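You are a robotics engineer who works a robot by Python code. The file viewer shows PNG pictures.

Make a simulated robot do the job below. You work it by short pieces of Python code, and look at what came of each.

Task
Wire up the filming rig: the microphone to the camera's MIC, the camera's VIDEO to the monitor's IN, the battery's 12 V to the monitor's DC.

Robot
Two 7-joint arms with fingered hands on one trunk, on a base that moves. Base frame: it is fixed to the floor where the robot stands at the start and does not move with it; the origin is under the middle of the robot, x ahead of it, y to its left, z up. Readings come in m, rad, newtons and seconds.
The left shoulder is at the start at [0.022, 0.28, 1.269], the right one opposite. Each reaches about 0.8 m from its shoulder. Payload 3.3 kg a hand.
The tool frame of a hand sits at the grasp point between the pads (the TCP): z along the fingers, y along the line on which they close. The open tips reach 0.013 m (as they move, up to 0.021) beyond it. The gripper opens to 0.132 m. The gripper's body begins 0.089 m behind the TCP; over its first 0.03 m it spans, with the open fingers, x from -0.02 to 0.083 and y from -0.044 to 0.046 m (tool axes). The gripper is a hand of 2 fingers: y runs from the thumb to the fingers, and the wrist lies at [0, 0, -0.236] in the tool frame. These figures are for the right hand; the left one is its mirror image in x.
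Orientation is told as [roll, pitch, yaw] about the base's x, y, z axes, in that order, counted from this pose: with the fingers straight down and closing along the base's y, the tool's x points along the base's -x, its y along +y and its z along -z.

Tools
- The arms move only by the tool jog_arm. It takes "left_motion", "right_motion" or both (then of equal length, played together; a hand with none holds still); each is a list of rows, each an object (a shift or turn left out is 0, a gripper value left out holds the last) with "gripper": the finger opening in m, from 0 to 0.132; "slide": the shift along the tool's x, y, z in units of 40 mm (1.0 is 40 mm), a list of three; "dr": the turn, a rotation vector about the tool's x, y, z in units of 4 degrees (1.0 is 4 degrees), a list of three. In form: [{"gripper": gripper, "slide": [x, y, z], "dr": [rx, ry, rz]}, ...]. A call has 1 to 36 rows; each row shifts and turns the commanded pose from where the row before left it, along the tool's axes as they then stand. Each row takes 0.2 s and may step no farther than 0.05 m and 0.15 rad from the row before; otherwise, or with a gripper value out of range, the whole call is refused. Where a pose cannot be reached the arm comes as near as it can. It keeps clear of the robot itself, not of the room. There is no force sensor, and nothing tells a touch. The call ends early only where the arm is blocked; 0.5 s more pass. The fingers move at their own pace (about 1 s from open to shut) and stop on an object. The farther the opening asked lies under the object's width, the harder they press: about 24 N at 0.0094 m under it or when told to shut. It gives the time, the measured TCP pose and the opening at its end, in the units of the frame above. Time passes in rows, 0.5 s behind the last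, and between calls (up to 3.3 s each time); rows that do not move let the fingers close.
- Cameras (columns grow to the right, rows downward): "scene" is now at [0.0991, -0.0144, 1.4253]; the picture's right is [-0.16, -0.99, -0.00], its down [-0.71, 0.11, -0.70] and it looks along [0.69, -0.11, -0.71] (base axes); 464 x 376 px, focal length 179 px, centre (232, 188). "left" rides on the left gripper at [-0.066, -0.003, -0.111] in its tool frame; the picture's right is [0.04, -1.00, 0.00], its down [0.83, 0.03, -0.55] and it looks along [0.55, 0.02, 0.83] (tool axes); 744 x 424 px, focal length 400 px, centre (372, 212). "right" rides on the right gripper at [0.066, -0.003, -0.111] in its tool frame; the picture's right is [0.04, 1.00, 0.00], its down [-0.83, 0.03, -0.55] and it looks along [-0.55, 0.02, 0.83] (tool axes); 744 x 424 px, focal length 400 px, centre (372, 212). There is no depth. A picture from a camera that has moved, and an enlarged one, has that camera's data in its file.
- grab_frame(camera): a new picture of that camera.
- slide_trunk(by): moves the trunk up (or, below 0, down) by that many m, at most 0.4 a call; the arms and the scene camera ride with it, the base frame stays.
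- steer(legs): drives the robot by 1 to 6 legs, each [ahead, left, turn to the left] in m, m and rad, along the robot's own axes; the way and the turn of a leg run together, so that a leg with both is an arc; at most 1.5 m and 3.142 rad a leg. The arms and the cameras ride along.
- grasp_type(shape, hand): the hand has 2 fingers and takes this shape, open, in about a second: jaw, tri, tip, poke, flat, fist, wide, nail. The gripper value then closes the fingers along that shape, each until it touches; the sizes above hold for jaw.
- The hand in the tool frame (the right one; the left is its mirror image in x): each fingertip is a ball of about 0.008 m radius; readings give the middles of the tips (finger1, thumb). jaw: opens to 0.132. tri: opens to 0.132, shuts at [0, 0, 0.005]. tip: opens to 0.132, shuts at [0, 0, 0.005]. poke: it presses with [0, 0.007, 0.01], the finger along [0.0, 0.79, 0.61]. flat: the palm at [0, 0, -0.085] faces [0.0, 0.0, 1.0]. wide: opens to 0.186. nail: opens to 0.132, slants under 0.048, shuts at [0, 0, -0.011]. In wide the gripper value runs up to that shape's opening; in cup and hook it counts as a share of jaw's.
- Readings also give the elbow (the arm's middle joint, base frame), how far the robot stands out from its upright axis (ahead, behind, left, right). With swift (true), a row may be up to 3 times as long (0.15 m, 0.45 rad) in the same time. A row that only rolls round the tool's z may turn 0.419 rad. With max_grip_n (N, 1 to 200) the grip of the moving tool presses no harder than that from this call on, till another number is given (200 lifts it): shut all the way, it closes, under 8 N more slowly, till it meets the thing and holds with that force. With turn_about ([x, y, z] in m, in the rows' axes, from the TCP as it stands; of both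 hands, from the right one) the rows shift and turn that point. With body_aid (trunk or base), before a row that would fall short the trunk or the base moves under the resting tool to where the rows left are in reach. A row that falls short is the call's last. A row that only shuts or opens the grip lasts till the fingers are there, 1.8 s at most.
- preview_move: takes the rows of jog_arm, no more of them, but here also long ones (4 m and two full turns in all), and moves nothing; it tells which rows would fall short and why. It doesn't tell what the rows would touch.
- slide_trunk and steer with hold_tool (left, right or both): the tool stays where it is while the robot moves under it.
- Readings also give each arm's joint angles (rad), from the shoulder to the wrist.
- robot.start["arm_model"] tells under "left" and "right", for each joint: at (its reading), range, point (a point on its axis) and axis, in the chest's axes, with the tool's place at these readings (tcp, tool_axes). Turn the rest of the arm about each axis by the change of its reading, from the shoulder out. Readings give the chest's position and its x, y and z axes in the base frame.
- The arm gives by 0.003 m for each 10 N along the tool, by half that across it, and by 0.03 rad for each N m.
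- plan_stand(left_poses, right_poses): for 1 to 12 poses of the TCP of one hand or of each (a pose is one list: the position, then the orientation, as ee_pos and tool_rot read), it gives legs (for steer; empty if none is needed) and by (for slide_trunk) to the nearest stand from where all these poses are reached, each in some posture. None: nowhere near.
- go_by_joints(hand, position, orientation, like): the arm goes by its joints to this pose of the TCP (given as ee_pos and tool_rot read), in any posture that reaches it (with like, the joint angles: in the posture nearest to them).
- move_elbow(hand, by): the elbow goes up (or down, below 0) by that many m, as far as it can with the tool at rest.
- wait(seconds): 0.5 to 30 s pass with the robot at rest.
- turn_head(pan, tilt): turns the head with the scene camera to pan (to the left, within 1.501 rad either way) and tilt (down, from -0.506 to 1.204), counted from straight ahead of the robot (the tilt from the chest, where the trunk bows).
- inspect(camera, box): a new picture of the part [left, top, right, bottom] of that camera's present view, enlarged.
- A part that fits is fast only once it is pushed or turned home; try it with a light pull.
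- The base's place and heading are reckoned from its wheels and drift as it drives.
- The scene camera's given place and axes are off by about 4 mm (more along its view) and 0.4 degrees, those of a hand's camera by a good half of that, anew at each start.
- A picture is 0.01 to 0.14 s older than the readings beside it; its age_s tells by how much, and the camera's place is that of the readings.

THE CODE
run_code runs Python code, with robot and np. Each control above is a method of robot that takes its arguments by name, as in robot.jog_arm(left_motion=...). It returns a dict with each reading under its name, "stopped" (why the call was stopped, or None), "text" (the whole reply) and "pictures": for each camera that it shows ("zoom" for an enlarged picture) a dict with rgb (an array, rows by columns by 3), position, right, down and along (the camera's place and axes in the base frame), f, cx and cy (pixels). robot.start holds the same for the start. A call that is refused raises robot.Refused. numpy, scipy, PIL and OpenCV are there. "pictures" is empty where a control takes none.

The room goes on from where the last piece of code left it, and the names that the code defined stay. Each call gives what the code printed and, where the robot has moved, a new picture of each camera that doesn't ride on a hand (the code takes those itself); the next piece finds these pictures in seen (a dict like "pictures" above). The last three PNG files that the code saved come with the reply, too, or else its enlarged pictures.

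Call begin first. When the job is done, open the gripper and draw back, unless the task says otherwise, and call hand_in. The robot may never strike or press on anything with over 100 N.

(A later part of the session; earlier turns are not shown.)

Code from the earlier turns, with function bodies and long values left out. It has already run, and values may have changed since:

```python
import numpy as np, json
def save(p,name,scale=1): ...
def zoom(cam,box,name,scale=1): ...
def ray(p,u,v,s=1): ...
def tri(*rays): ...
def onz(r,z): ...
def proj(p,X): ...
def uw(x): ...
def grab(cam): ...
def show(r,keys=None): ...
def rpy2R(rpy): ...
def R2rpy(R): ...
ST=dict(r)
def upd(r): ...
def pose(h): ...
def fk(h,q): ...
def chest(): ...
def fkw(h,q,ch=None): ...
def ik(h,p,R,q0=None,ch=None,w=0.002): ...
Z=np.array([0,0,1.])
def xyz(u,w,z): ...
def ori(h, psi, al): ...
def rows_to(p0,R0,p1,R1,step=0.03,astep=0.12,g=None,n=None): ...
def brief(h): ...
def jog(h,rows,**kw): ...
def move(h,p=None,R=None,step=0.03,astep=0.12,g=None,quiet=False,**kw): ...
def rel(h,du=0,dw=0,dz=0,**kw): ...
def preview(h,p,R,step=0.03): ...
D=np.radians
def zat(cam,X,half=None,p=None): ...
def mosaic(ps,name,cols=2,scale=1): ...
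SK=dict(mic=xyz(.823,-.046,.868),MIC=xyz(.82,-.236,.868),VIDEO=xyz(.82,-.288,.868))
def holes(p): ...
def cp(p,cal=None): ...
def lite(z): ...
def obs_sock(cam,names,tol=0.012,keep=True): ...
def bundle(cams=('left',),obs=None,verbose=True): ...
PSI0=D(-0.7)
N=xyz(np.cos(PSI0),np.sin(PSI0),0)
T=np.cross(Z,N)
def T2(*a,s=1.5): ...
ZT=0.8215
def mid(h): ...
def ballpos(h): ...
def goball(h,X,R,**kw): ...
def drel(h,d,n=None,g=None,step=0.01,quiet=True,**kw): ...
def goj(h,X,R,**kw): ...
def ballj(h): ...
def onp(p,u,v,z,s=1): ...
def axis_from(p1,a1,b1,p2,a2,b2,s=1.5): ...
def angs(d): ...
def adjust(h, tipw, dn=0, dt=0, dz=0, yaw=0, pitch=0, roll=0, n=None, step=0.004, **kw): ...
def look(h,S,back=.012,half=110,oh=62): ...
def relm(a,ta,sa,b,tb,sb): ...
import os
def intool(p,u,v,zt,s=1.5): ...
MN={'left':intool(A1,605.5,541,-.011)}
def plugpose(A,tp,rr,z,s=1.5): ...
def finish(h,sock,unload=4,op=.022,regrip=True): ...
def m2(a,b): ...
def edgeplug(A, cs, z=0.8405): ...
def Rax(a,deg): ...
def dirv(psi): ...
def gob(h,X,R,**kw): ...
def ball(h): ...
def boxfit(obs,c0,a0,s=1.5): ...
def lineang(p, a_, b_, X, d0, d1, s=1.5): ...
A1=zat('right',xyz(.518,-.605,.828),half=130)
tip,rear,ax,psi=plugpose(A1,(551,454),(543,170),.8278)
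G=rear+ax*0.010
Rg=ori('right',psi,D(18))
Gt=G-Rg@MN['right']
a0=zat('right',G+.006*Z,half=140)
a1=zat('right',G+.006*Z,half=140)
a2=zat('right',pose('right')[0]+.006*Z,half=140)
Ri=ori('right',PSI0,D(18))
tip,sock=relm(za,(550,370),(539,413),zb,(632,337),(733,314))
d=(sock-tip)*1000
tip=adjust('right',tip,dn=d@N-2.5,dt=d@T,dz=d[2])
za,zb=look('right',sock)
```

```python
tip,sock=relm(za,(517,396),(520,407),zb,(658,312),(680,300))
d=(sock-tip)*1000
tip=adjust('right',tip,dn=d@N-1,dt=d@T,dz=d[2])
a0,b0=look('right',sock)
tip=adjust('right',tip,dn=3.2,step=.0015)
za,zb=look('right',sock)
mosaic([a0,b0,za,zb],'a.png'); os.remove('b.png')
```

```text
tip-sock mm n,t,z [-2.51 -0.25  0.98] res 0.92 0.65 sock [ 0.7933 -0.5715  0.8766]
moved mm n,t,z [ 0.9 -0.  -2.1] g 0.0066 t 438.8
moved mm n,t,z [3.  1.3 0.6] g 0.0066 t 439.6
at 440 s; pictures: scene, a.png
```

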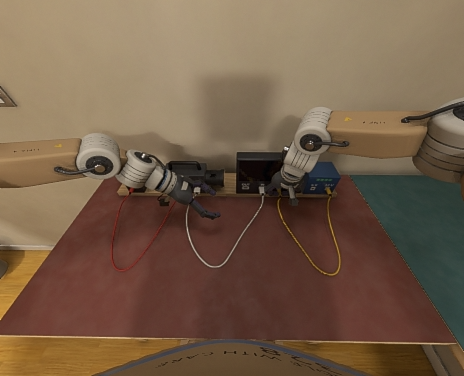

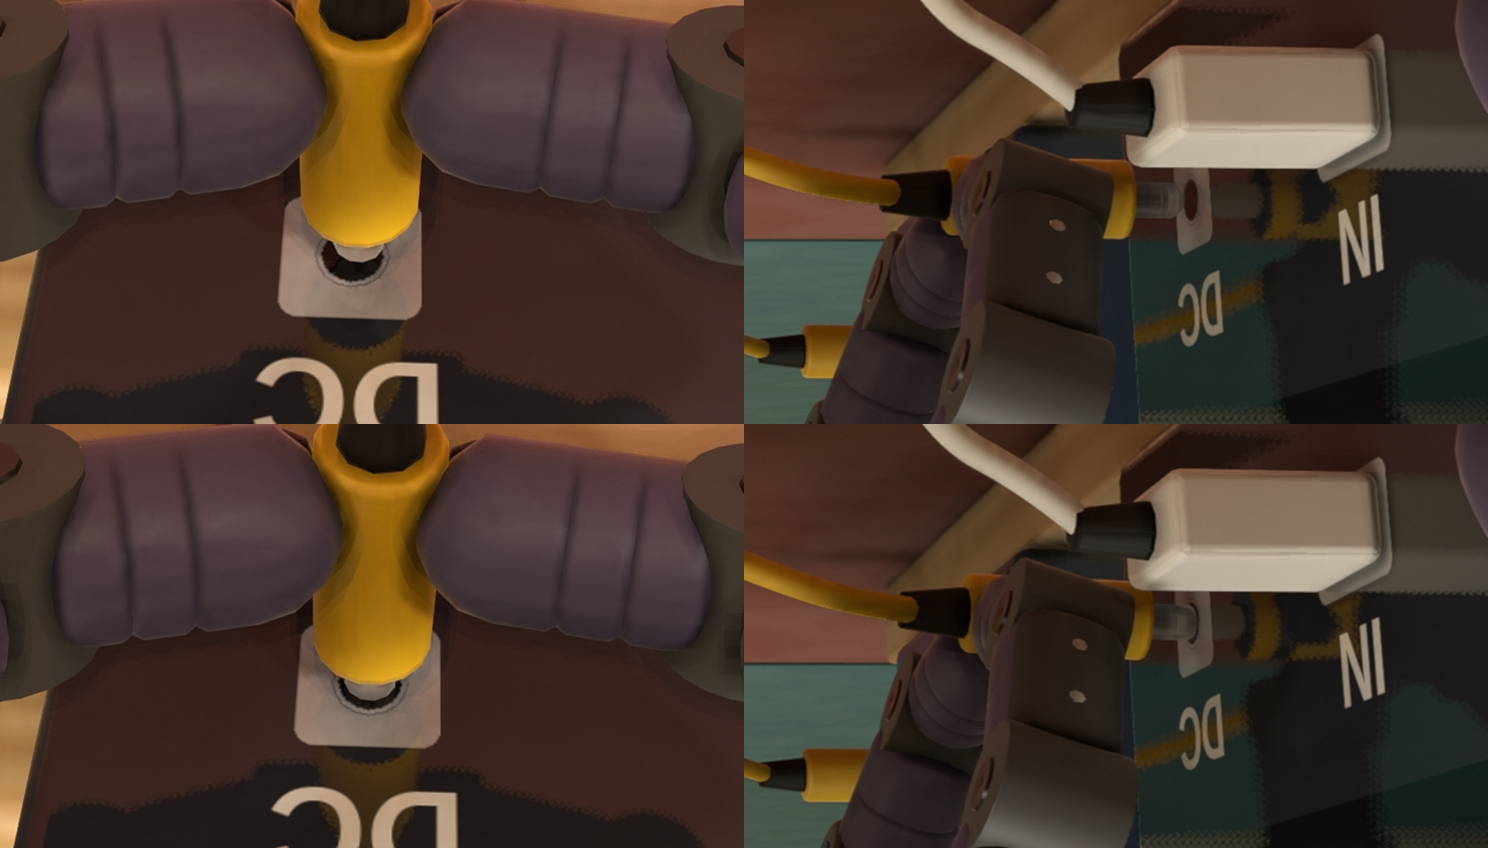

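```python
tip=adjust('right',tip,dn=1.2,dz=1.0,step=.0015)
jog('right',[{'gripper':0.0}],max_grip_n=20); print(ST['right_gripper_width'])
a0,b0=look('right',sock)
tip=adjust('right',tip,dn=7,dz=.8,step=.002)
za,zb=look('right',sock)
mosaic([a0,b0,za,zb],'a.png'); os.remove('b.png')
```

```text
moved mm n,t,z [ 0.9  0.4 -0.1] g 0.0068 t 440.2
0.005
moved mm n,t,z [ 4.8 -1.7  2. ] g 0.0045 t 442.0
at 442 s; pictures: scene, a.png
```

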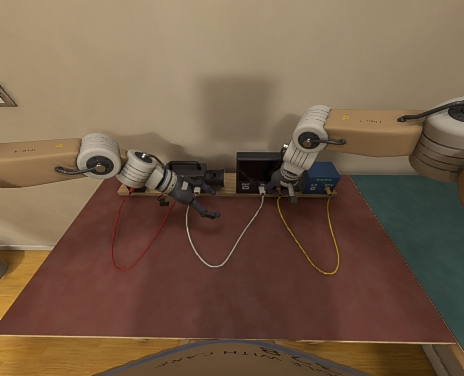

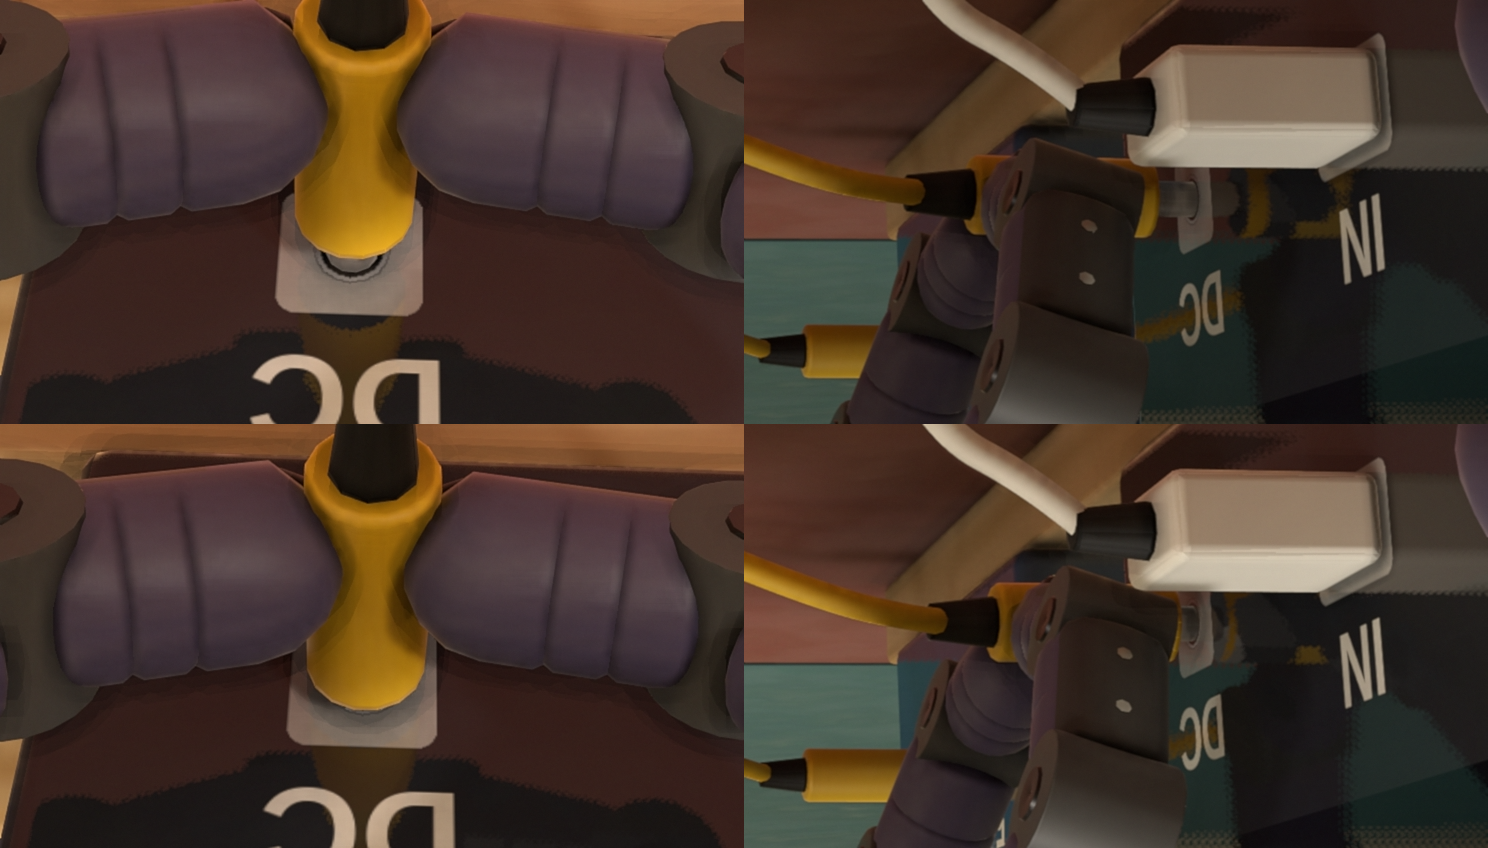

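```python
jog('right',[{'gripper':0.0}],max_grip_n=23); print(ST['right_gripper_width'])
tip=adjust('right',tip,dn=4.5,dz=-.2,step=.002)
za,zb=look('right',sock); brief('right')
```

```text
0.0045
moved mm n,t,z [ 2.4  0.2 -1.5] g 0.0045 t 443.4
right uwz [ 0.7754 -0.5703  0.8681] rpy [ -0.3 -17.6  -0.9] g 0.0045 q [1.684, 0.216, -1.918, 1.243, -1.136, -0.086, 1.066] t 443.4 stopped None
at 443 s; pictures: scene, a.png, b.png
```

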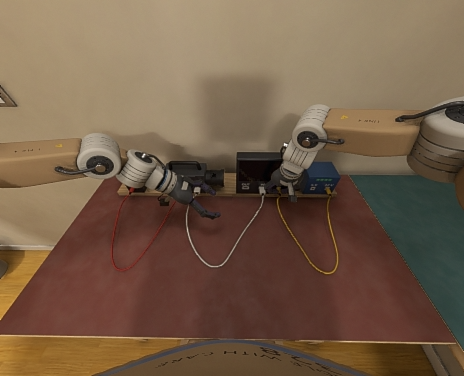

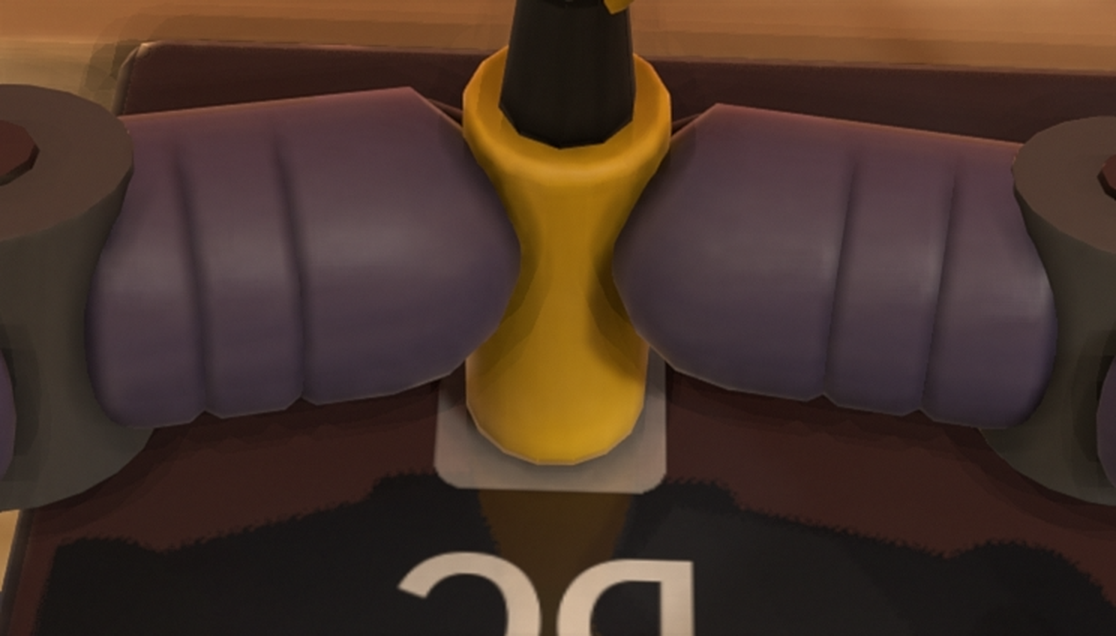

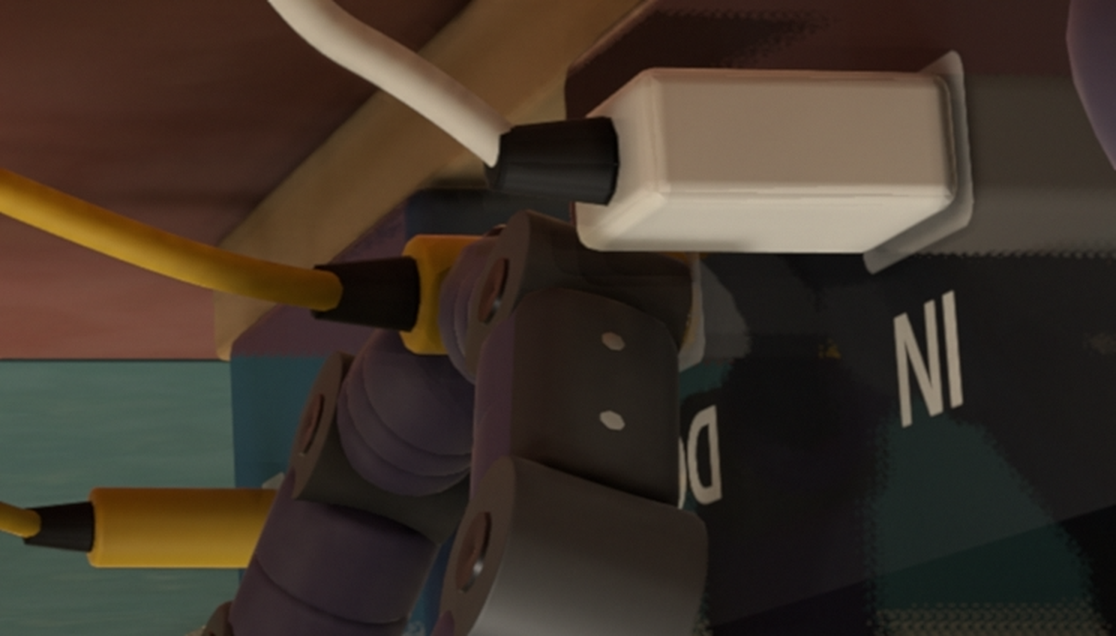

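```python
finish('right',sock,unload=4,op=.017)
```

```text
moved mm n,t,z [ 0.4 -0.1  0.1] g 0.0046 t 443.8
moved mm n,t,z [-0.1  0.1  0. ] g 0.0045 t 444.5
moved mm n,t,z [-4.3  0.4  0.6] g 0.0072 t 447.8
moved mm n,t,z [-15.4   0.7  34.2] g 0.0163 t 450.0
at 450 s; pictures: scene, a.png
```

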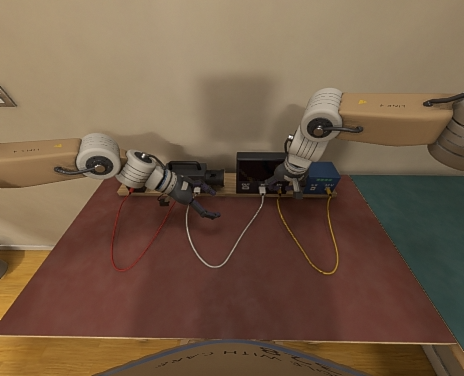

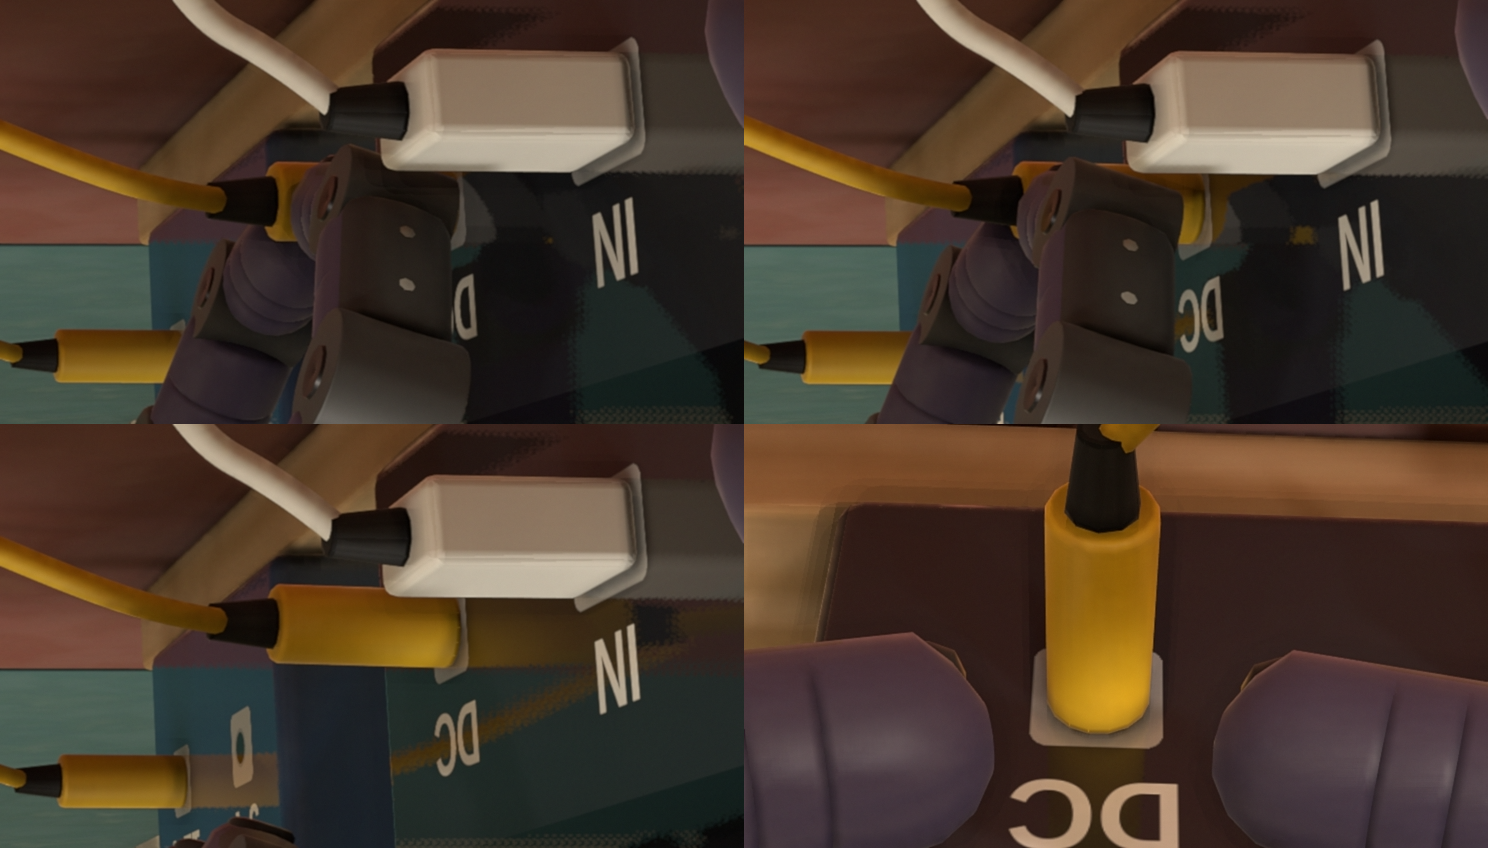

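```python
move('right',xyz(.68,-.59,.96),ori('right',0,D(18)))
move('left',xyz(.66,-.31,.98),ori('left',D(-70),D(35)))
upd(robot.grasp_type(shape='jaw',hand='right'))
jog('right',[{'gripper':0.13}]); jog('left',[{'gripper':0.13}])
move('left',xyz(.62,-.17,1.0),ori('left',0,D(15)))
move('right',xyz(.62,-.63,1.0),ori('right',0,D(15)))
upd(robot.wait(seconds=5))
Ls=[zat('left',SK['mic']-N*.01,half=80),zat('left',0.5*(SK['MIC']+SK['VIDEO'])-N*.01,half=90),zat('right',0.5*(SK['IN']+SK['DC'])-N*.01,half=100),zat('right',SK['V12']+T*.02-N*.01,half=90)]
mosaic([np.ascontiguousarray(z['rgb'][::-1,::-1]) for z in Ls],'a.png')
move('left',xyz(.52,-.12,1.06),ori('left',0,D(5))); move('right',xyz(.52,-.70,1.06),ori('right',0,D(5)))
zoom('scene',[90,135,360,300],'b.png',2.4);
```

```text
right uwz [ 0.6808 -0.5917  0.9608] rpy [ -0.2 -17.7   0.1] g 0.0163 q [2.042, 0.426, -1.925, 1.932, -1.251, 0.007, 1.489] t 451.4 stopped None
left uwz [ 0.6586 -0.3104  0.9801] rpy [  0.2  35.  110.5] g 0.0692 q [1.82, 0.651, -1.712, 1.96, -0.887, 0.087, 0.157] t 453.1 stopped None
left uwz [ 0.6215 -0.1723  1.0001] rpy [   0.1   15.1 -180.1] g 0.13 q [2.243, 0.576, -1.941, 2.19, -1.26, 0.166, 1.574] t 458.4 stopped None
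right uwz [ 0.6196 -0.6299  1.0004] rpy [  0.6 -15.1   0.1] g 0.1301 q [2.288, 0.583, -1.997, 2.211, -1.21, 0.176, 1.59] t 459.6 stopped None
left uwz [ 0.5197 -0.1194  1.0582] rpy [   0.2    5.3 -179.6] g 0.13 q [2.628, 0.791, -2.018, 2.412, -1.258, 0.607, 1.573] t 466.1 stopped None
right uwz [ 0.5211 -0.7023  1.0603] rpy [ 0.  -4.9 -0.3] g 0.1301 q [2.653, 0.857, -2.035, 2.402, -1.33, 0.627, 1.484] t 467.7 stopped None
at 468 s; pictures: scene, a.png, b.png
```

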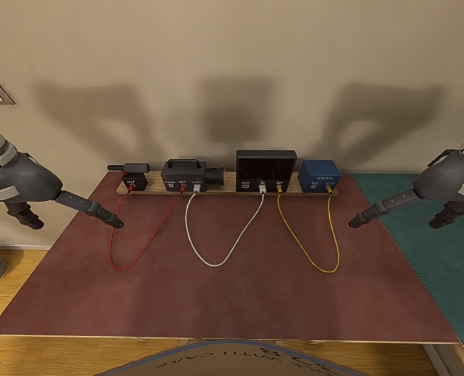

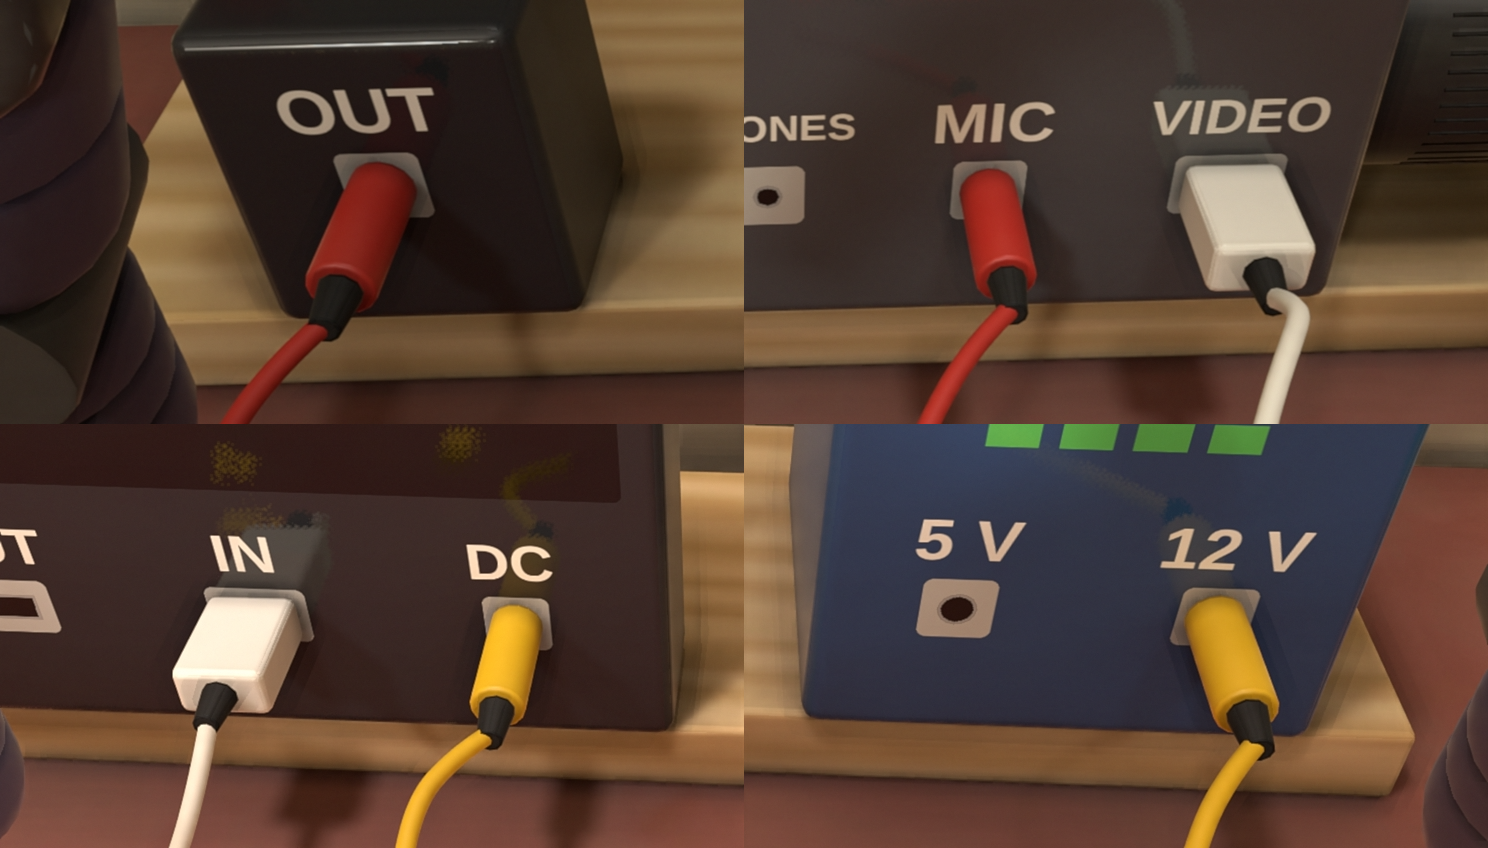

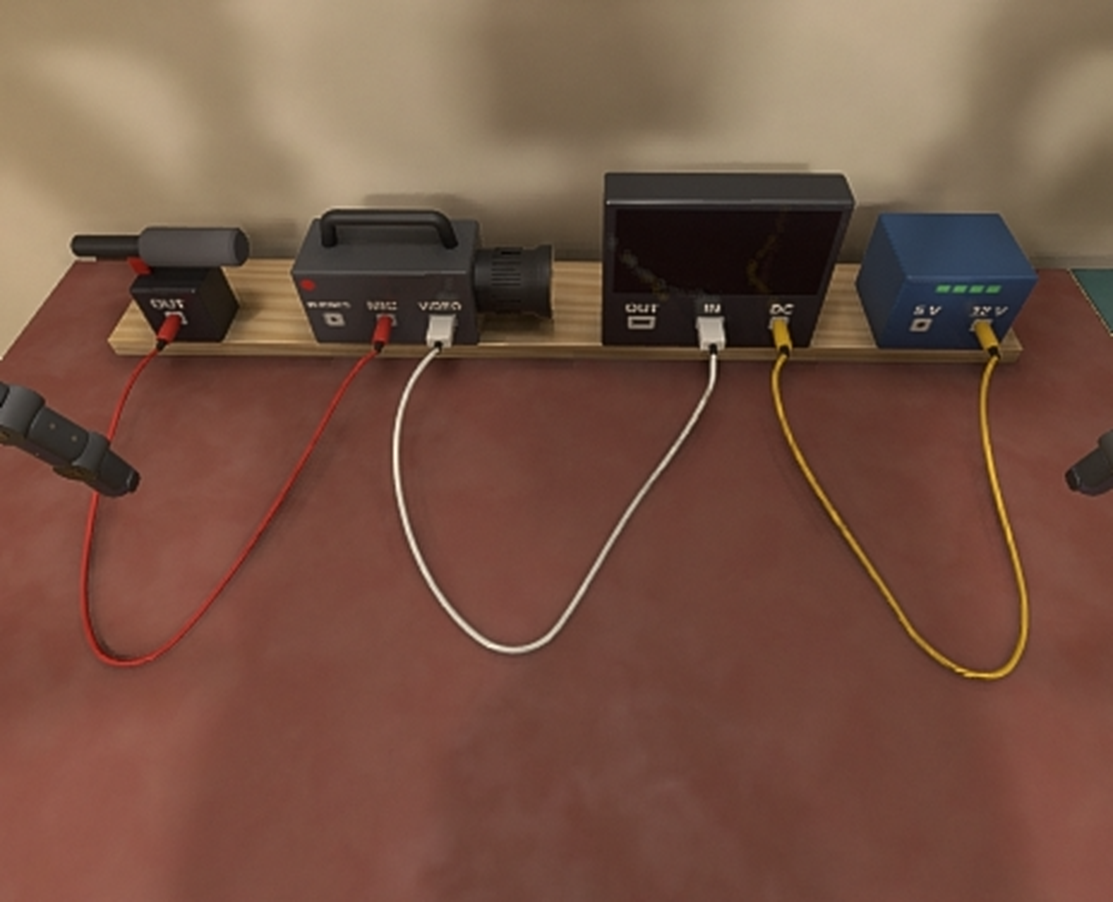

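```python
r=upd(robot.steer(legs=[[-0.12,0,0]])); print(r['stopped'],r['robot x, y, heading'],r['left_gripper_width'],r['right_gripper_width'])
zoom('scene',[110,120,350,270],'a.png',2.2);
```

```text
None [0.2123, -0.3616, 0.252] 0.13 0.1301
at 469 s; pictures: scene, a.png
```

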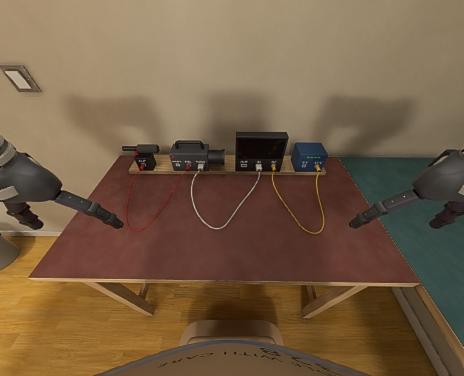

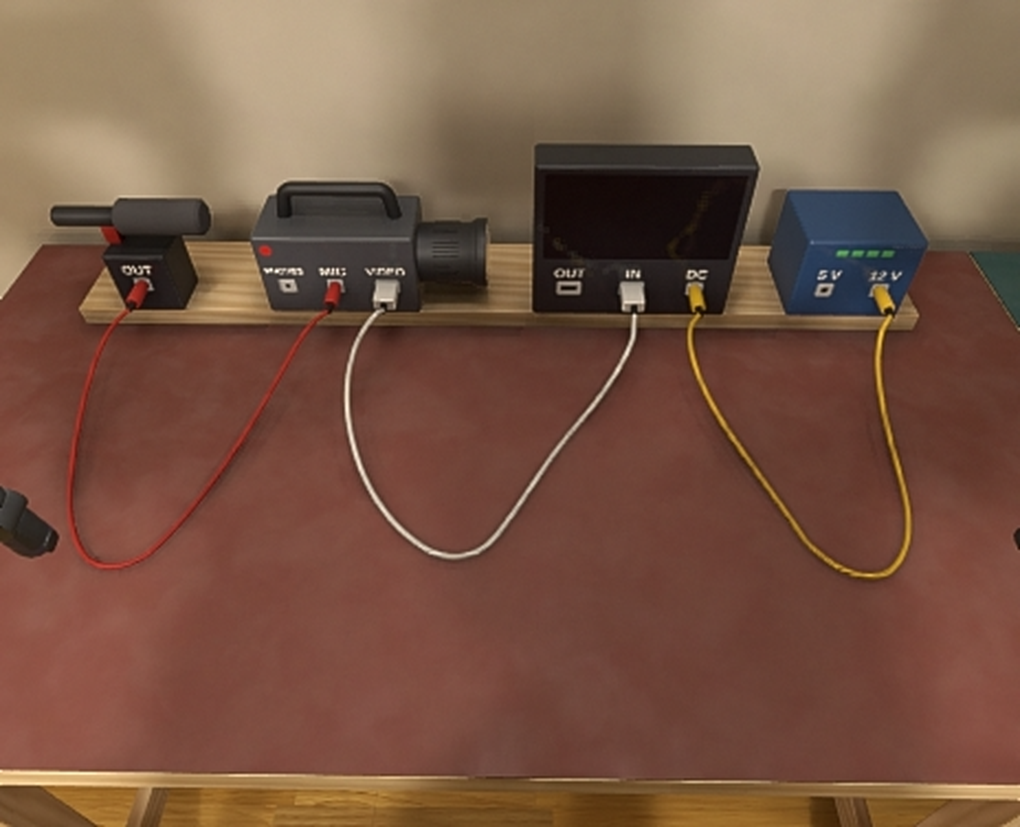

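Request:
hand_in()

```text
Handed in.
```

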